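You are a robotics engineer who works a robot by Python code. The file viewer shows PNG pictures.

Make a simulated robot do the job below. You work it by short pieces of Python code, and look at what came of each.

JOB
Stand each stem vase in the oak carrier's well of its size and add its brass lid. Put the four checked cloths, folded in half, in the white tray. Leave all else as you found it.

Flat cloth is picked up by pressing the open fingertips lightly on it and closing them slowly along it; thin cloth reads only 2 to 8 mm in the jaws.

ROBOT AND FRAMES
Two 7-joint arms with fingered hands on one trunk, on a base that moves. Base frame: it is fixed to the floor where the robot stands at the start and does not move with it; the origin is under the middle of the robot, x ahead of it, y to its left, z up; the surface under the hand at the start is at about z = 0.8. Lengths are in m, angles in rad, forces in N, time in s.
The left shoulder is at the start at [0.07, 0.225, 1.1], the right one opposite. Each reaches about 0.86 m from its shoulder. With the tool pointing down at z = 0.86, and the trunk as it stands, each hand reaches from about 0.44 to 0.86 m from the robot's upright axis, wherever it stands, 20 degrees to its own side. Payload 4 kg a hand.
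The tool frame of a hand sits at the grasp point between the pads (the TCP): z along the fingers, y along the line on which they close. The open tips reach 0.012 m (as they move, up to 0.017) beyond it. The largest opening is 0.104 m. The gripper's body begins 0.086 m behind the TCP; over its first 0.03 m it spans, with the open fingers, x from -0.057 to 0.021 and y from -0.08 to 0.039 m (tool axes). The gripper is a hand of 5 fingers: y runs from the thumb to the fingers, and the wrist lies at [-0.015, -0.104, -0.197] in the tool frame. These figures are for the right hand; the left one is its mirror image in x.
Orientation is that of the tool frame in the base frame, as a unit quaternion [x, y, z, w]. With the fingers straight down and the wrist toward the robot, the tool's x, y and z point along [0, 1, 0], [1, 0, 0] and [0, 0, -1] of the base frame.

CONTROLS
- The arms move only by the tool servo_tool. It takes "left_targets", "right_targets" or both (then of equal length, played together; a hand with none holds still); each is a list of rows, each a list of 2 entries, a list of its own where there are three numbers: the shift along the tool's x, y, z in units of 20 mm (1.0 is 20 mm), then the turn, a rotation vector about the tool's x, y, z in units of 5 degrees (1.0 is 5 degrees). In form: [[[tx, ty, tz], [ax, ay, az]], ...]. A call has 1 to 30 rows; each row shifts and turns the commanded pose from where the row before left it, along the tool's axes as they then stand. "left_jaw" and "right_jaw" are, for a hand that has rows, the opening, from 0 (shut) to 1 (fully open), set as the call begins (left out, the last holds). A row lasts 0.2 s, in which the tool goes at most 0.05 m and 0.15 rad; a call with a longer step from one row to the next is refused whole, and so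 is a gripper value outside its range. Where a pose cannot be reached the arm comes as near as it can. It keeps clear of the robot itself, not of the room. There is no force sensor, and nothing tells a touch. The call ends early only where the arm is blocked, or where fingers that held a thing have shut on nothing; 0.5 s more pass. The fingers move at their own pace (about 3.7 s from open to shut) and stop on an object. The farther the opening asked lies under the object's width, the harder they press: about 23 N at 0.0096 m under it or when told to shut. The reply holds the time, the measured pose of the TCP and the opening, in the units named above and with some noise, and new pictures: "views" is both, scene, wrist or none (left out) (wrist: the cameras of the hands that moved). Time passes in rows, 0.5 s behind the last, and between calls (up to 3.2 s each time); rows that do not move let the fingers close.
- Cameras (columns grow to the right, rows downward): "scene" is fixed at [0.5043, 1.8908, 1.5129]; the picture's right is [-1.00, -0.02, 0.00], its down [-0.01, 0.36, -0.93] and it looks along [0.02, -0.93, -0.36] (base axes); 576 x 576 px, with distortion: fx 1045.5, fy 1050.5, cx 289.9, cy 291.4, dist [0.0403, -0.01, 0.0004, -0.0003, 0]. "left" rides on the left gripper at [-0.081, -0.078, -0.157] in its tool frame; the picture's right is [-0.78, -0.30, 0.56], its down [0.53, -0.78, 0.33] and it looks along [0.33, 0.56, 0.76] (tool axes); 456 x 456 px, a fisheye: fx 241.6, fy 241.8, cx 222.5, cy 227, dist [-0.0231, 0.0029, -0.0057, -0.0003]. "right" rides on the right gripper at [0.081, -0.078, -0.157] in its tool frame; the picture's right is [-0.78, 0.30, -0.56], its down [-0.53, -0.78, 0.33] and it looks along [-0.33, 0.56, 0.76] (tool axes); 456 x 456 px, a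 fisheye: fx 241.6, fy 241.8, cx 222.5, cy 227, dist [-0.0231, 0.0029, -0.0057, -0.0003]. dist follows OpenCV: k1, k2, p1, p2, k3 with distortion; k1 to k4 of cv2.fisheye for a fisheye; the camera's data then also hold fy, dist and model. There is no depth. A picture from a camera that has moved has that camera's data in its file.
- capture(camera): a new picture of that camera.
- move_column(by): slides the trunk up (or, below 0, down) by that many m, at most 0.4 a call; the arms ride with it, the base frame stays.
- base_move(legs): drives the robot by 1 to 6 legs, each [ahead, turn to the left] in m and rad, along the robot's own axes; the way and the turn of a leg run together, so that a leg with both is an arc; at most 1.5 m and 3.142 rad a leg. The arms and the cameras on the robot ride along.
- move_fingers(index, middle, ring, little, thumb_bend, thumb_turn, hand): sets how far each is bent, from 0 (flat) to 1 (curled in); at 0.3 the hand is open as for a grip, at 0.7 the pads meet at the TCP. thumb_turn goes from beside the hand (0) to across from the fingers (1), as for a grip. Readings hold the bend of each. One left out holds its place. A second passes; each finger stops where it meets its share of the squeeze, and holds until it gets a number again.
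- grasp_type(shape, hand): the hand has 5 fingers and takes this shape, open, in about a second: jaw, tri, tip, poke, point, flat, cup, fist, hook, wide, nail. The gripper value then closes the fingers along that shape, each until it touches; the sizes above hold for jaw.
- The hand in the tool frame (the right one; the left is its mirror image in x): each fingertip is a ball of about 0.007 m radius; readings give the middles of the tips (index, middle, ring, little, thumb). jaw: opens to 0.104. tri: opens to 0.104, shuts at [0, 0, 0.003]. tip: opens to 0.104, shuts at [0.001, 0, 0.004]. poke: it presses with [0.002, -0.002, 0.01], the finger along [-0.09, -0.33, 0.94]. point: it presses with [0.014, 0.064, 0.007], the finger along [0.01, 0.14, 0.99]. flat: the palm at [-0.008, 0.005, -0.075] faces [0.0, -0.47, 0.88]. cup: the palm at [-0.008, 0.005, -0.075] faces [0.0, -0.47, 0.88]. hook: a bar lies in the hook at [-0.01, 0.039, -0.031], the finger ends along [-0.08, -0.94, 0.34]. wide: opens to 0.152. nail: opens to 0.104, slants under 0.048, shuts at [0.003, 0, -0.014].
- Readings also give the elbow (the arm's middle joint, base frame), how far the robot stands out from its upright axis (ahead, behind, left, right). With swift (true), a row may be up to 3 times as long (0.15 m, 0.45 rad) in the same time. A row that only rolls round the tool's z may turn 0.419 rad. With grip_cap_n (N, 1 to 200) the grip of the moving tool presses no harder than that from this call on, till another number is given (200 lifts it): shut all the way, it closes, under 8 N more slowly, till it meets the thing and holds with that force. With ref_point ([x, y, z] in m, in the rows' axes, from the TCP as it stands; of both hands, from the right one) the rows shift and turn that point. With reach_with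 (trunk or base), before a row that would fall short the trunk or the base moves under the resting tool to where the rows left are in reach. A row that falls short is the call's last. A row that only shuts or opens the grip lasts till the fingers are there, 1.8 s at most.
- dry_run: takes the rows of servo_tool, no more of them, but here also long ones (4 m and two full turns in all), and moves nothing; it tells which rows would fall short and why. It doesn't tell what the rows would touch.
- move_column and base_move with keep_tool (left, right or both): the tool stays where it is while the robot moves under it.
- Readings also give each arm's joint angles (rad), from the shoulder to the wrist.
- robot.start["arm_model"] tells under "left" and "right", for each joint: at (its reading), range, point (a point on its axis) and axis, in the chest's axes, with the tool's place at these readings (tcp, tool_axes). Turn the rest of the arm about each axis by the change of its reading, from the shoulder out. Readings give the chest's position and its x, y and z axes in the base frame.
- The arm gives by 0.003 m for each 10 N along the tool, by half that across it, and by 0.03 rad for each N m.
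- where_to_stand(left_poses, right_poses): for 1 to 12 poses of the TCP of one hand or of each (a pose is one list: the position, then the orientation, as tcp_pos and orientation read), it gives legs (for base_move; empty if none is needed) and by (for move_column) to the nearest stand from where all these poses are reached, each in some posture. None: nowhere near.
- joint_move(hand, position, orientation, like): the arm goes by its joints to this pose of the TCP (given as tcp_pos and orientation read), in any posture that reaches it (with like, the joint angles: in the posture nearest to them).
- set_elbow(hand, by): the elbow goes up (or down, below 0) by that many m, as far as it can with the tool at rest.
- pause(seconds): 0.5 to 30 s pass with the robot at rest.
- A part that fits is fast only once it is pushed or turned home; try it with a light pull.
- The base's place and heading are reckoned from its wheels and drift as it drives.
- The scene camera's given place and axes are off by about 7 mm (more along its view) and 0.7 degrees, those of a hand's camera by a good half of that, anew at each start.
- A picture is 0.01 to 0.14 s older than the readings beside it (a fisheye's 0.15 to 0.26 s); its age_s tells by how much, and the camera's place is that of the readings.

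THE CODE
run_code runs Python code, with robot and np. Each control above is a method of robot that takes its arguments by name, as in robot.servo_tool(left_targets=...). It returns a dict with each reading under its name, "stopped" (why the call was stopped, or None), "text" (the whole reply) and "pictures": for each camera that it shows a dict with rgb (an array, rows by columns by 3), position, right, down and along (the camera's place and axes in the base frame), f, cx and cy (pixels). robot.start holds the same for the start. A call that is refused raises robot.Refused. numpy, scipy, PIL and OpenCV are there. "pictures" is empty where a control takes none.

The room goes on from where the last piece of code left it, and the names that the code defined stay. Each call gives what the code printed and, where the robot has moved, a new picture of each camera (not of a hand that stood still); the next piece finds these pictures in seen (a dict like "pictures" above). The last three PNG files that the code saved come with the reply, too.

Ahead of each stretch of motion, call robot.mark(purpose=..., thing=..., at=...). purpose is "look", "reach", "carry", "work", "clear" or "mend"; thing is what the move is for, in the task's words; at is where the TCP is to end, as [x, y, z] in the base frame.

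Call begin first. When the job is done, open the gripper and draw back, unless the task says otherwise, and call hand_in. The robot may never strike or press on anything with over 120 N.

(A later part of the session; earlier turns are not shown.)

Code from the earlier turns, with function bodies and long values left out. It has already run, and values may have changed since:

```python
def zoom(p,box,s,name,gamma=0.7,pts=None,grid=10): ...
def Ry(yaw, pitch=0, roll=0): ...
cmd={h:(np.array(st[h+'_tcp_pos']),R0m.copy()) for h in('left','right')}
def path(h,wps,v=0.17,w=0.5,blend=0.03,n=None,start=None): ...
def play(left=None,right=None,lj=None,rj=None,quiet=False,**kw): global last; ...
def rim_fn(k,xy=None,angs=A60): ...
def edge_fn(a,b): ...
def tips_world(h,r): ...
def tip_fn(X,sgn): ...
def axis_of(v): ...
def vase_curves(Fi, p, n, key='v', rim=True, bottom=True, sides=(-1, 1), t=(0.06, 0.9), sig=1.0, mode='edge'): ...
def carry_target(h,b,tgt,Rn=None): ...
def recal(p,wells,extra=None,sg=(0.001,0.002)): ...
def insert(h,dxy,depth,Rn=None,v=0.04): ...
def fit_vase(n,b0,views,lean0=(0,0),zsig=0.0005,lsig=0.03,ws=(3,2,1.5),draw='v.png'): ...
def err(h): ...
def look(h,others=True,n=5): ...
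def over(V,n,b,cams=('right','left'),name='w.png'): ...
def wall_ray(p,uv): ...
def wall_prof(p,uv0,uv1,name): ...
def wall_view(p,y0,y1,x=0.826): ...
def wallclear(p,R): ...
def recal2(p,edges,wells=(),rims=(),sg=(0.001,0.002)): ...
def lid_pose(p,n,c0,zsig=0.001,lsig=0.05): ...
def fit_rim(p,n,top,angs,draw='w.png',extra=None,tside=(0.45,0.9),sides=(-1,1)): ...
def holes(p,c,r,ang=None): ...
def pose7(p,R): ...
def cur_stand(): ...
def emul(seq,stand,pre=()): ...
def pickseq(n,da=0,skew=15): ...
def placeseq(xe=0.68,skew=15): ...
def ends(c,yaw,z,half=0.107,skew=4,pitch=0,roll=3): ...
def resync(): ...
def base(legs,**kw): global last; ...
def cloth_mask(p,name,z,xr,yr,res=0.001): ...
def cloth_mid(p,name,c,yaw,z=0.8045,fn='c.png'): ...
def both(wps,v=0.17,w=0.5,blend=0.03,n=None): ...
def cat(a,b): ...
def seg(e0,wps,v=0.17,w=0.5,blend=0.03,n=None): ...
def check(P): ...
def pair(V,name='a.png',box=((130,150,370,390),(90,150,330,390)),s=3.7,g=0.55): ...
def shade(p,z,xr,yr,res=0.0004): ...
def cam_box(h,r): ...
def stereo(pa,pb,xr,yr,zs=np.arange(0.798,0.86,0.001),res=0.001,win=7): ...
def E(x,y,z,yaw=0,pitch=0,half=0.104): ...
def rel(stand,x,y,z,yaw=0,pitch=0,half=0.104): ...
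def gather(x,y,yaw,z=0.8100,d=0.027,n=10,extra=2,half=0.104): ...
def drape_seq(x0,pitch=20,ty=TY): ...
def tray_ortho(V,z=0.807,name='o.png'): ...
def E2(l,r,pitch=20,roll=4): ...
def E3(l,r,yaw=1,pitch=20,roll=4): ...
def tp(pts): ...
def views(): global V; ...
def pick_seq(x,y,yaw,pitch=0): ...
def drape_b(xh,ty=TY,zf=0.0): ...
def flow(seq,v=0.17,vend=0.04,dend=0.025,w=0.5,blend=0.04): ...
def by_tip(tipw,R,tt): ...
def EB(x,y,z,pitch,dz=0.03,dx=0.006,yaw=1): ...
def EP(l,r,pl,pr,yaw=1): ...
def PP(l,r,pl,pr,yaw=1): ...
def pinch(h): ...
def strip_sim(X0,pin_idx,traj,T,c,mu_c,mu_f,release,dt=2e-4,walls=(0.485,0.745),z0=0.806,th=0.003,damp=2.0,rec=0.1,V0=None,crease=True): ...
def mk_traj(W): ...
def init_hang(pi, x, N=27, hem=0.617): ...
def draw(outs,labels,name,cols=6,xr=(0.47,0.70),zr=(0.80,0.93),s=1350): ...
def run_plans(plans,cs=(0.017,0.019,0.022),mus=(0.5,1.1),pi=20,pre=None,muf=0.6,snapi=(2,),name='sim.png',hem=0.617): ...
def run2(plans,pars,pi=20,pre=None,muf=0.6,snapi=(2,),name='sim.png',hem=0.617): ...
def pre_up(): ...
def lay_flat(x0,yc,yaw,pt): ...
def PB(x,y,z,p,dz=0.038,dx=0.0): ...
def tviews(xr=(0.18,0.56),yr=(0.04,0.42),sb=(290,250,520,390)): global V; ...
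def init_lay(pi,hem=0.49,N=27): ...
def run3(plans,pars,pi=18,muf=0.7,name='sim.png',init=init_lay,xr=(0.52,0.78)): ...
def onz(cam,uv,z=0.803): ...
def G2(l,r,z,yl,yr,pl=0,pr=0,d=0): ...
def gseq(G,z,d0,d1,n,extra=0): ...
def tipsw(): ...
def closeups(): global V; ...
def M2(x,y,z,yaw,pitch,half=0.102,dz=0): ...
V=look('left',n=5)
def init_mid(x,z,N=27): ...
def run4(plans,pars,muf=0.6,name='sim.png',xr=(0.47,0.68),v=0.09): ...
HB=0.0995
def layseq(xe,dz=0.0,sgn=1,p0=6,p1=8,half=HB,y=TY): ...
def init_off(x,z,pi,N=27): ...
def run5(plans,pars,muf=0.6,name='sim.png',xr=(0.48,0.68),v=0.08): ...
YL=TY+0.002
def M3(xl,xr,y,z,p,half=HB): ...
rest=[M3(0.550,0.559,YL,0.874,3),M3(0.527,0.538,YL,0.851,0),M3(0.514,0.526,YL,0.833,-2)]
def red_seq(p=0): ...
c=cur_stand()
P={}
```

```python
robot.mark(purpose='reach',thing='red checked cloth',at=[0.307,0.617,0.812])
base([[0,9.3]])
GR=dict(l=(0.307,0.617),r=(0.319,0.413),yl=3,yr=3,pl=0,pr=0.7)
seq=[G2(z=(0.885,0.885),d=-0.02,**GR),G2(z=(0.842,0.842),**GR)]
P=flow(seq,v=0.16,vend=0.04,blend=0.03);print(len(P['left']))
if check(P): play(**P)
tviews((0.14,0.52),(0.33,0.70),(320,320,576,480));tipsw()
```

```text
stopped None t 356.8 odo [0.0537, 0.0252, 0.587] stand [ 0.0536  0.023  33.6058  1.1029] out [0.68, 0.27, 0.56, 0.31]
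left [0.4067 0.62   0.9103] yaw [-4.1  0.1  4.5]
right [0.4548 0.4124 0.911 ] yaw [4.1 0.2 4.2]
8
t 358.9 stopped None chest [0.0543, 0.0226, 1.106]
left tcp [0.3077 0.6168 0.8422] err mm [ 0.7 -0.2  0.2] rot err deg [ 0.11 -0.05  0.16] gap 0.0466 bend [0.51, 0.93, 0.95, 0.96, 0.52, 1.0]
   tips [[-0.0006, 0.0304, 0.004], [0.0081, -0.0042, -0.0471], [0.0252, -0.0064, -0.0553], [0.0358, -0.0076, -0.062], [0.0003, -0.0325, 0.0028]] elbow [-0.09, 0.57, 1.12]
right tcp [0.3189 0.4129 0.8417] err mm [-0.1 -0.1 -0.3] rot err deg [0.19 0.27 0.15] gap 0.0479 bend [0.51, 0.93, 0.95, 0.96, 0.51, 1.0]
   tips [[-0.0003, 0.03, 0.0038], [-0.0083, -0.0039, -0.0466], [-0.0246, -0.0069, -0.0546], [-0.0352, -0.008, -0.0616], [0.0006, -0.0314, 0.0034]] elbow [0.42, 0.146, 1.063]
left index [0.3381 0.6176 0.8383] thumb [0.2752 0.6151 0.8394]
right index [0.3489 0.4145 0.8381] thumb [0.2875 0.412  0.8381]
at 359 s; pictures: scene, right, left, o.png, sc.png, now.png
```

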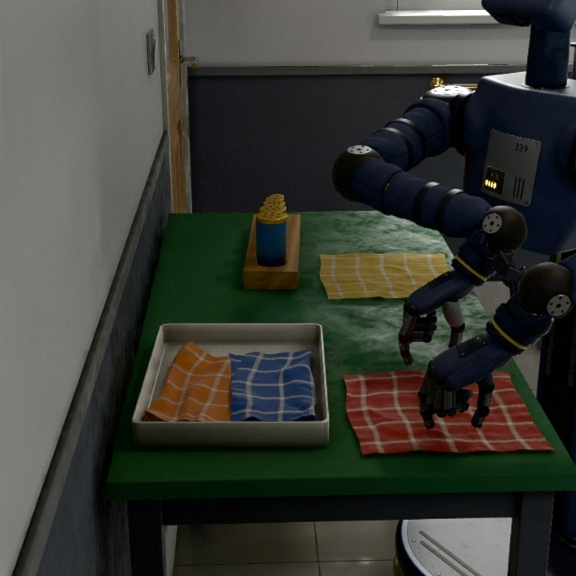

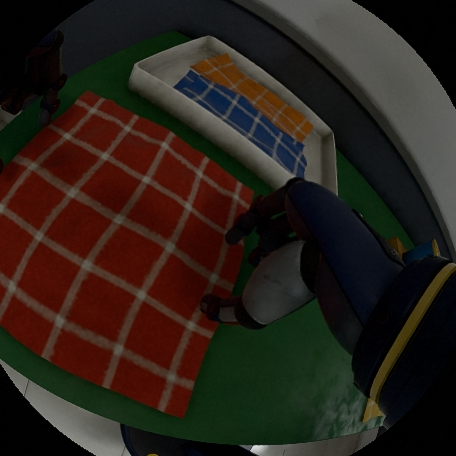

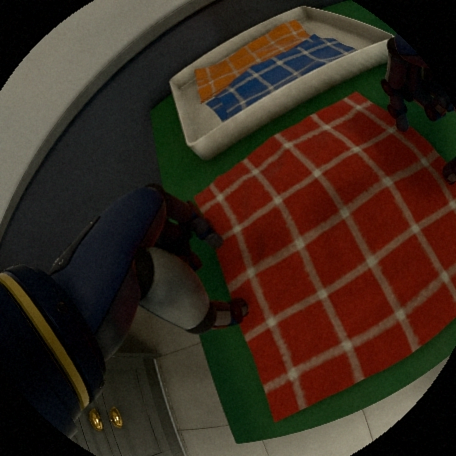

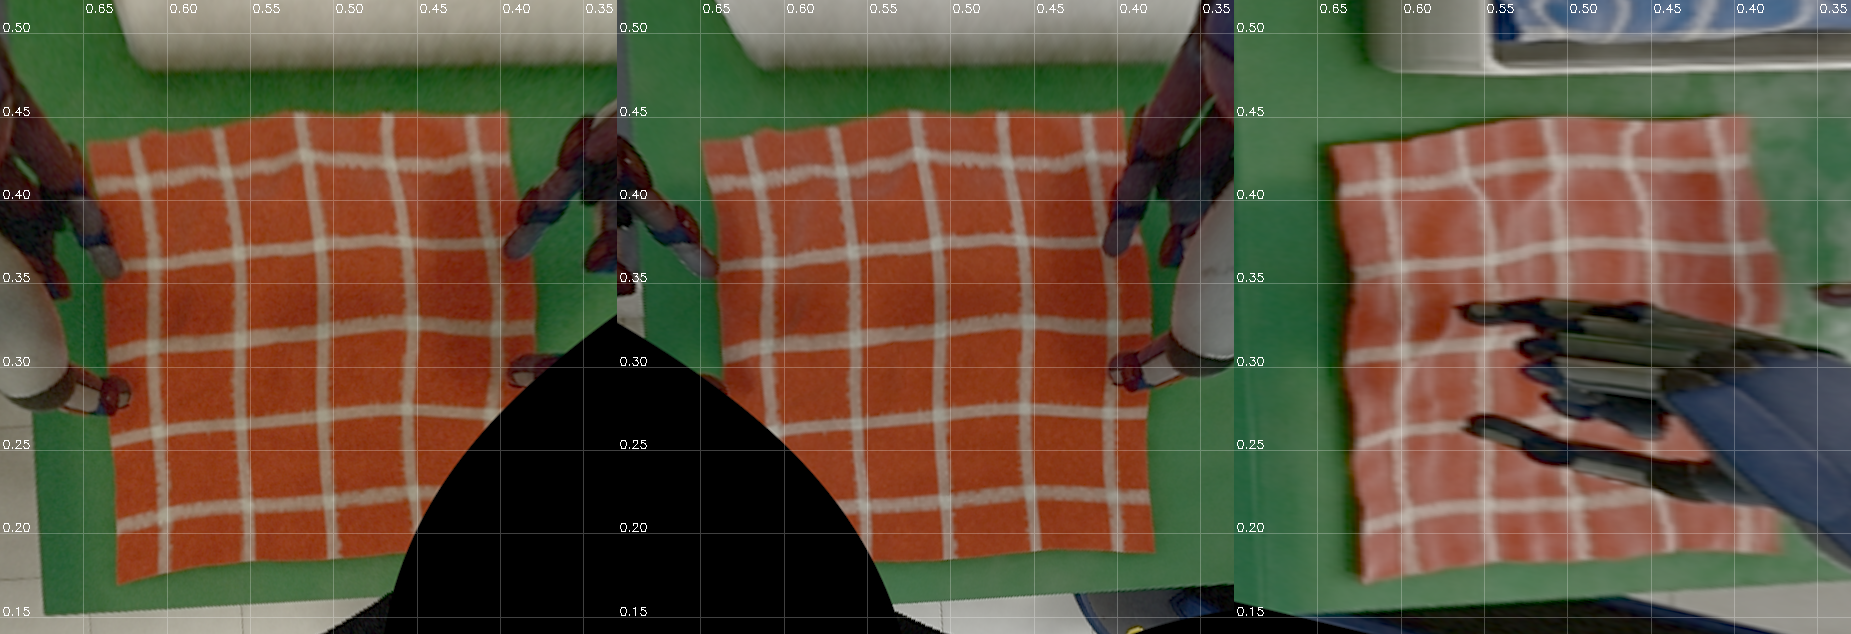

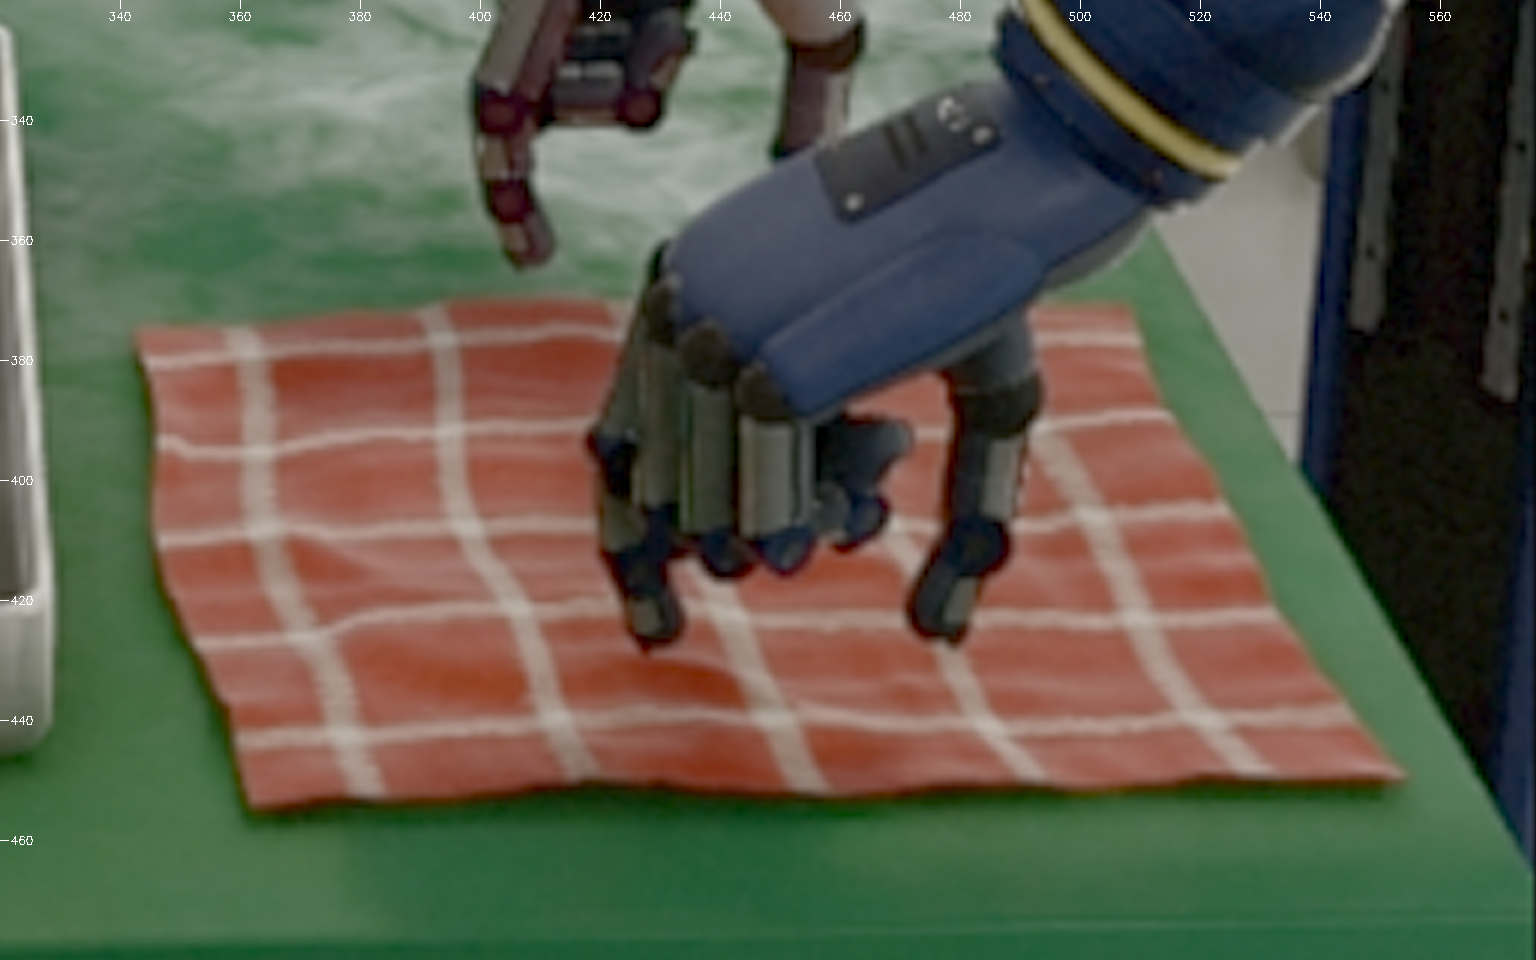

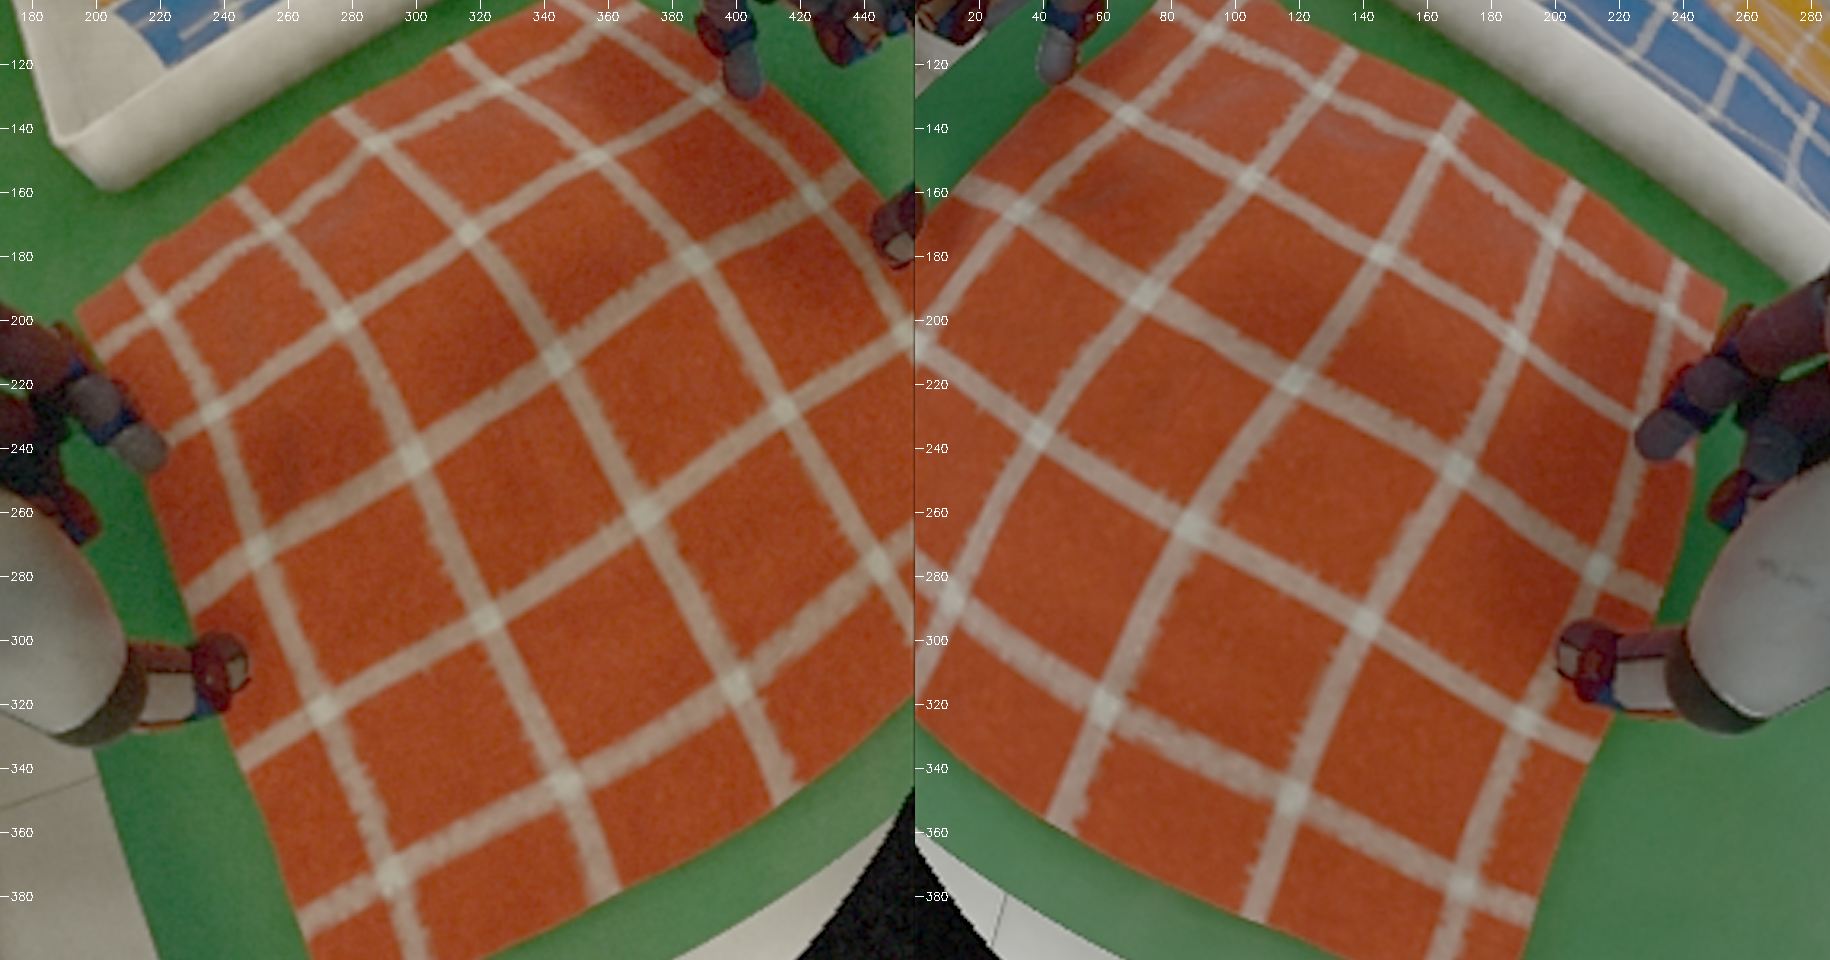

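```python
GR=dict(l=(0.3075,0.6125),r=(0.3185,0.4040),yl=2,yr=2,pl=0.2,pr=0.6)
seq=[G2(z=(0.822,0.822),**GR),G2(z=(0.8108,0.8108),**GR)]
P=flow(seq,v=0.06,vend=0.012,blend=0.01);print(len(P['left']))
assert check(P)
play(**P);tipsw()
play(**gseq(GR,(0.8108,0.8108),0,0.003,3),lj=0.3,rj=0.3,grip_cap_n=20)
tviews((0.14,0.52),(0.33,0.70),(320,320,576,480));closeups();tipsw()
```

```text
6
t 360.6 stopped None chest [0.0538, 0.022, 1.0997]
left tcp [0.3078 0.6124 0.8126] err mm [ 0.3 -0.1  1.8] rot err deg [ 0.11 -0.05  0.04] gap 0.0482 bend [0.51, 0.93, 0.95, 0.96, 0.51, 1.0]
   tips [[-0.0006, 0.0304, 0.004], [0.0081, -0.0042, -0.0471], [0.0252, -0.0064, -0.0553], [0.0358, -0.0076, -0.062], [0.0003, -0.0325, 0.0028]] elbow [-0.085, 0.571, 1.107]
right tcp [0.3192 0.4036 0.8126] err mm [ 0.7 -0.4  1.8] rot err deg [ 0.29 -0.02 -0.32] gap 0.048 bend [0.51, 0.93, 0.95, 0.96, 0.51, 1.0]
   tips [[-0.0003, 0.03, 0.0038], [-0.0083, -0.0039, -0.0466], [-0.0246, -0.0069, -0.0546], [-0.0352, -0.008, -0.0616], [0.0006, -0.0314, 0.0034]] elbow [0.421, 0.141, 1.037]
left index [0.3382 0.6126 0.8088] thumb [0.2753 0.6114 0.8096]
right index [0.3492 0.4045 0.8091] thumb [0.2878 0.4035 0.8089]
t 361.6 stopped None chest [0.0534, 0.022, 1.0995]
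left tcp [0.3046 0.612  0.8124] err mm [ 0.1 -0.4  1.6] rot err deg [0.27 0.11 0.03] gap 0.0307 bend [0.62, 0.93, 0.95, 0.97, 0.58, 1.0]
   tips [[-0.001, 0.0187, 0.0027], [0.008, -0.0038, -0.0486], [0.025, -0.0068, -0.057], [0.0368, -0.0081, -0.0621], [-0.0003, -0.0226, 0.0031]] elbow [-0.087, 0.57, 1.107]
right tcp [0.3147 0.4033 0.8126] err mm [-0.8 -0.6  1.8] rot err deg [ 0.36  0.22 -0.15] gap 0.0344 bend [0.6, 0.93, 0.95, 0.96, 0.55, 1.0]
   tips [[-0.0005, 0.0198, 0.0038], [-0.0076, -0.0034, -0.0478], [-0.0246, -0.0069, -0.0546], [-0.0352, -0.008, -0.0616], [0.0009, -0.0268, 0.003]] elbow [0.419, 0.142, 1.036]
left index [0.3233 0.6115 0.8098] thumb [0.282  0.6107 0.8093]
right index [0.3345 0.4037 0.8089] thumb [0.2879 0.4036 0.8095]
at 362 s; pictures: scene, right, left, o.png, sc.png, now.png
```

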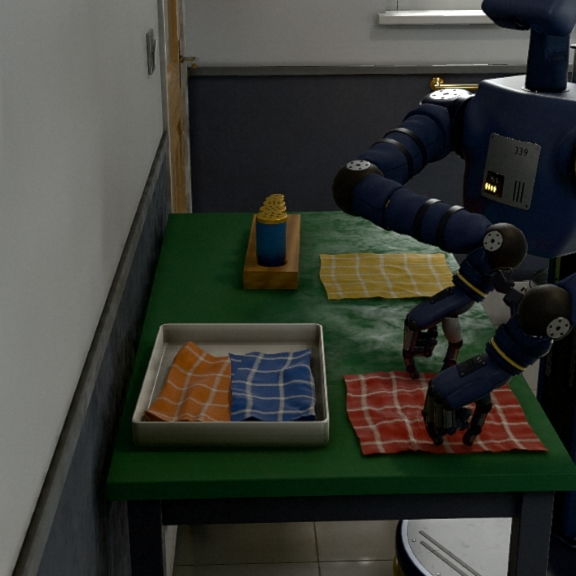

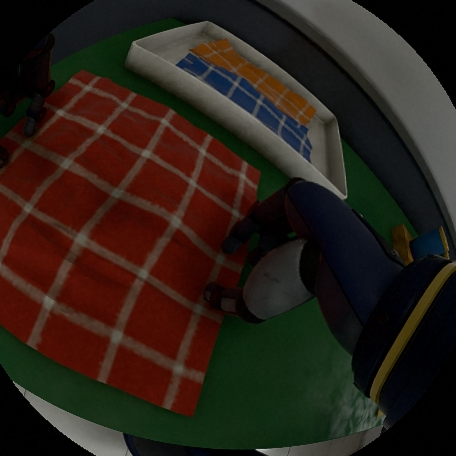

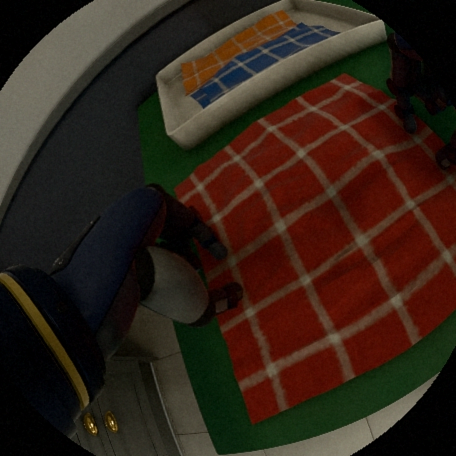

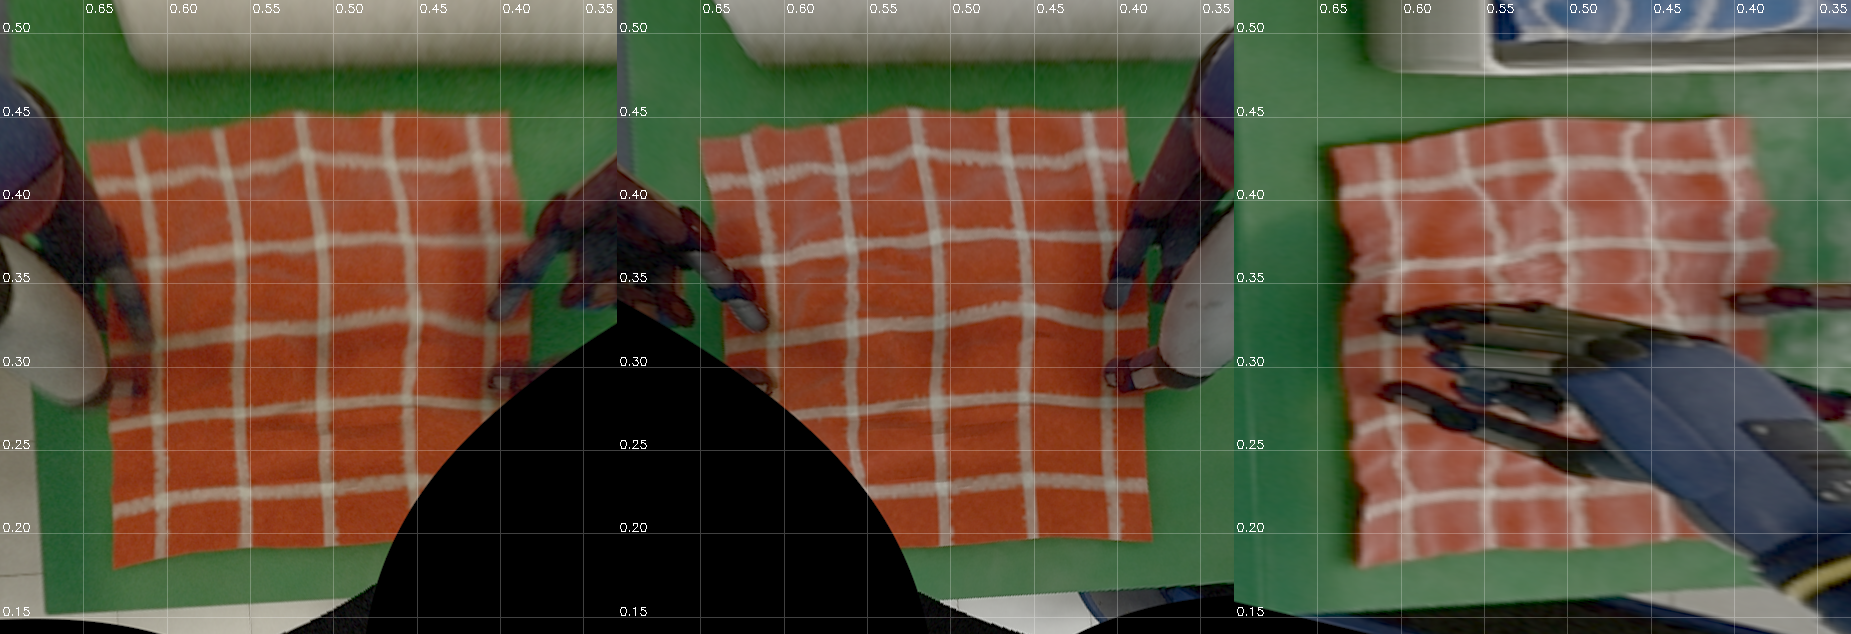

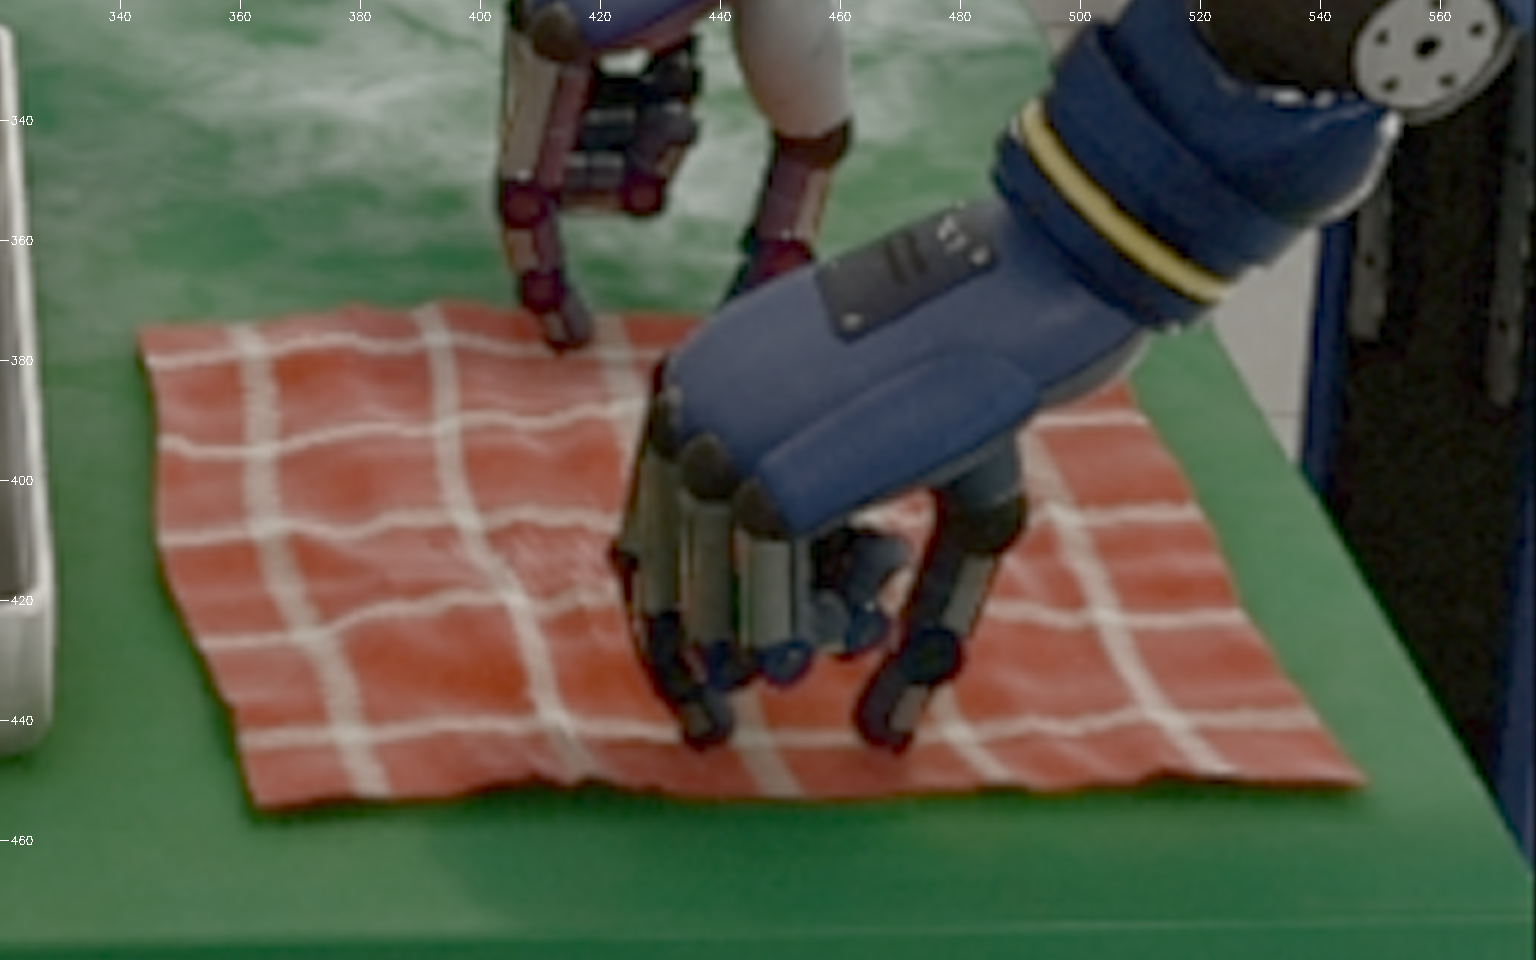

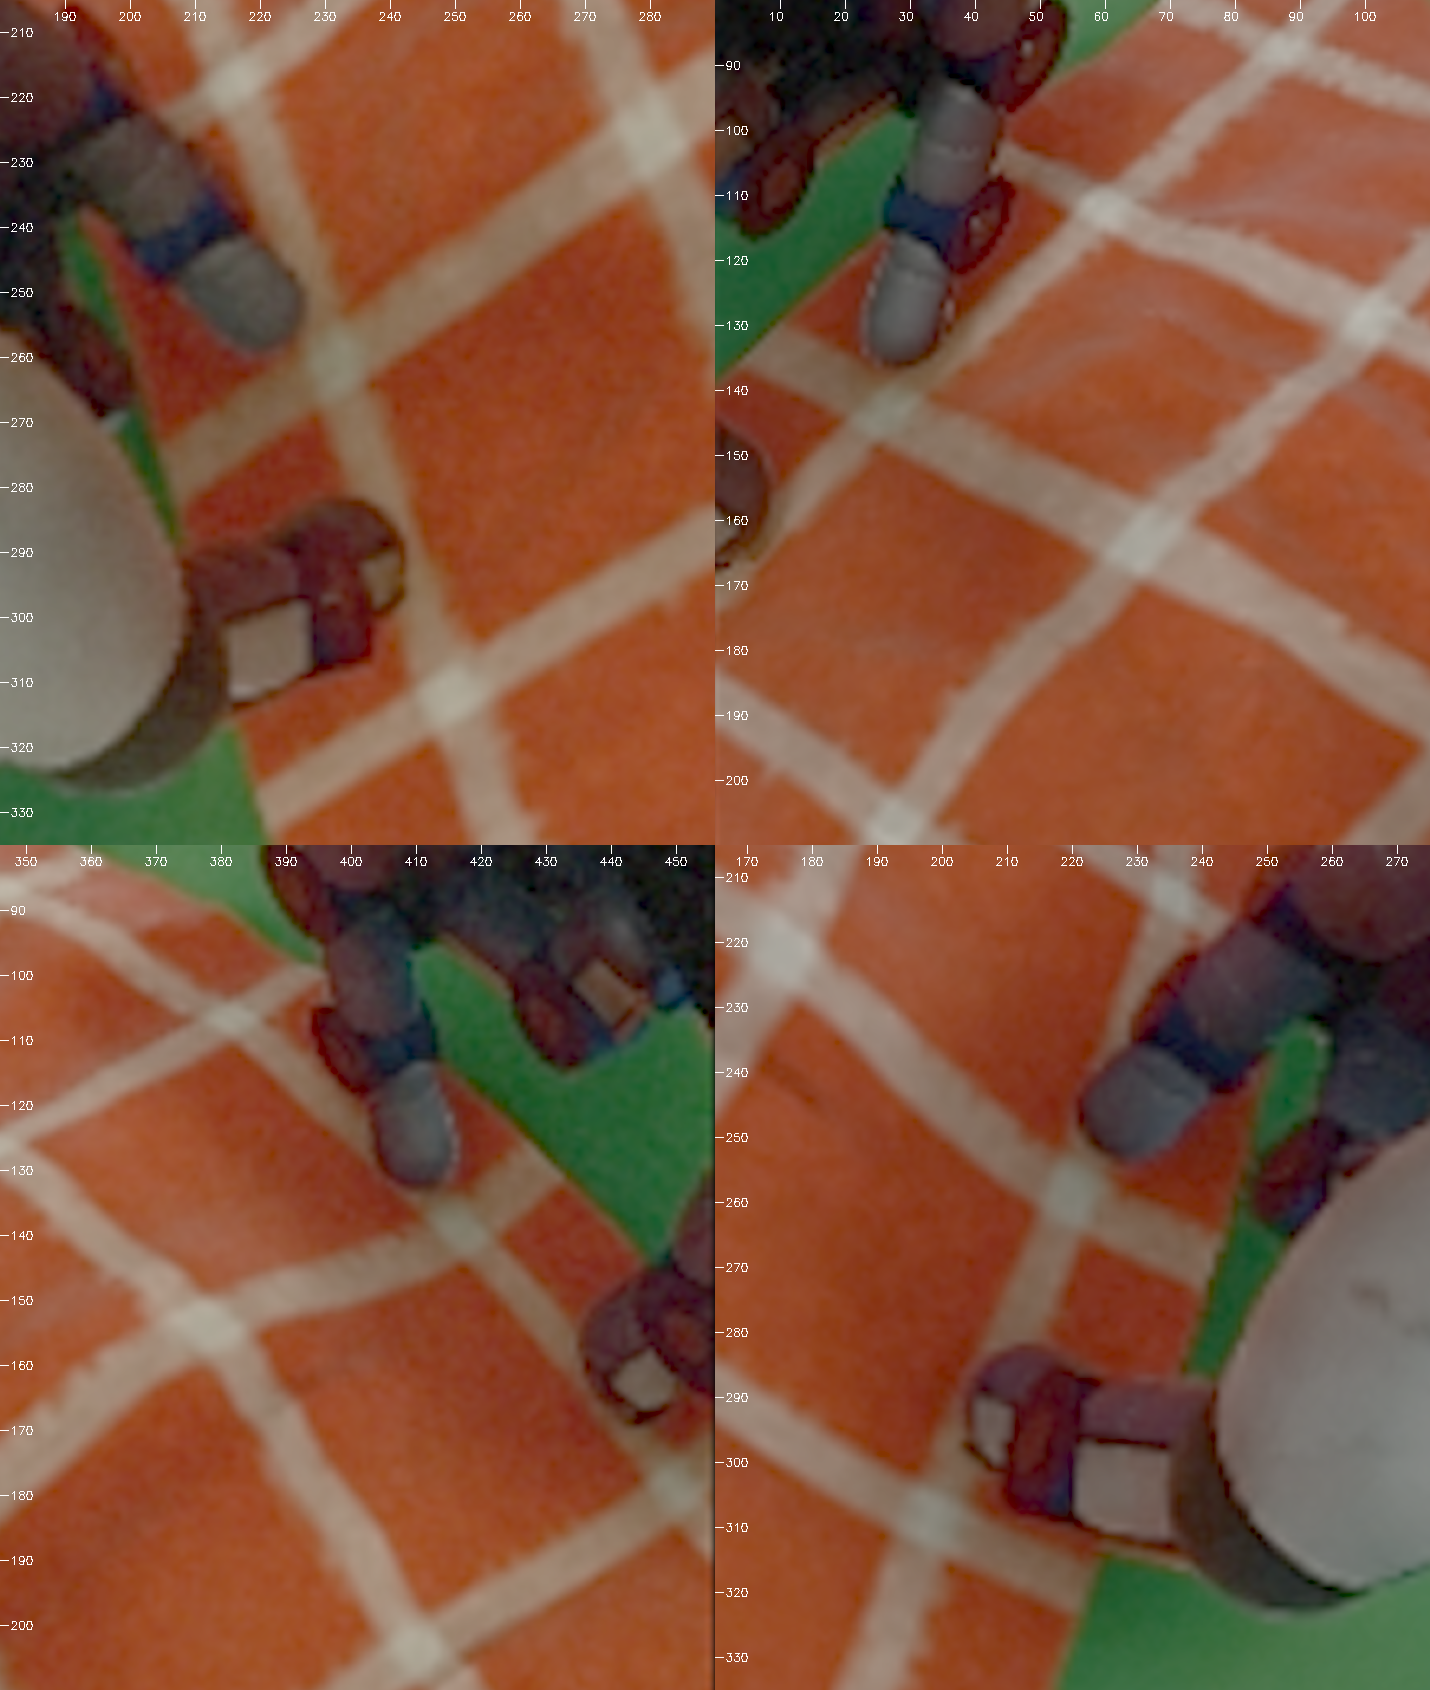

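```python
GR2=dict(GR,pl=0.4,pr=0.8)
play(**gseq(GR2,(0.8108,0.8108),0.003,-0.012,4))
tviews((0.14,0.52),(0.33,0.70),(320,320,576,480));closeups();tipsw()
```

```text
t 363.5 stopped None chest [0.053, 0.0219, 1.0995]
left tcp [0.3176 0.6127 0.813 ] err mm [-1.9 -0.2  2.2] rot err deg [ 0.1  -0.01  0.04] gap 0.0335 bend [0.56, 0.93, 0.95, 0.96, 0.57, 1.0]
   tips [[0.0002, 0.0233, 0.0039], [0.0091, -0.0043, -0.0466], [0.025, -0.0068, -0.057], [0.0365, -0.0081, -0.0623], [-0.0004, -0.0279, 0.0036]] elbow [-0.075, 0.573, 1.107]
right tcp [0.3286 0.4039 0.8128] err mm [-1.9 -0.5  2. ] rot err deg [ 0.36  0.42 -0.15] gap 0.0337 bend [0.58, 0.93, 0.95, 0.96, 0.56, 1.0]
   tips [[-0.0007, 0.0224, 0.0039], [-0.0095, -0.0036, -0.047], [-0.0246, -0.0069, -0.0546], [-0.0352, -0.008, -0.0616], [-0.001, -0.0256, 0.0032]] elbow [0.427, 0.137, 1.037]
left index [0.3409 0.6135 0.8093] thumb [0.2898 0.6111 0.8092]
right index [0.351  0.4042 0.809 ] thumb [0.3031 0.4023 0.8094]
at 364 s; pictures: scene, right, left, o.png, sc.png, now.png
```

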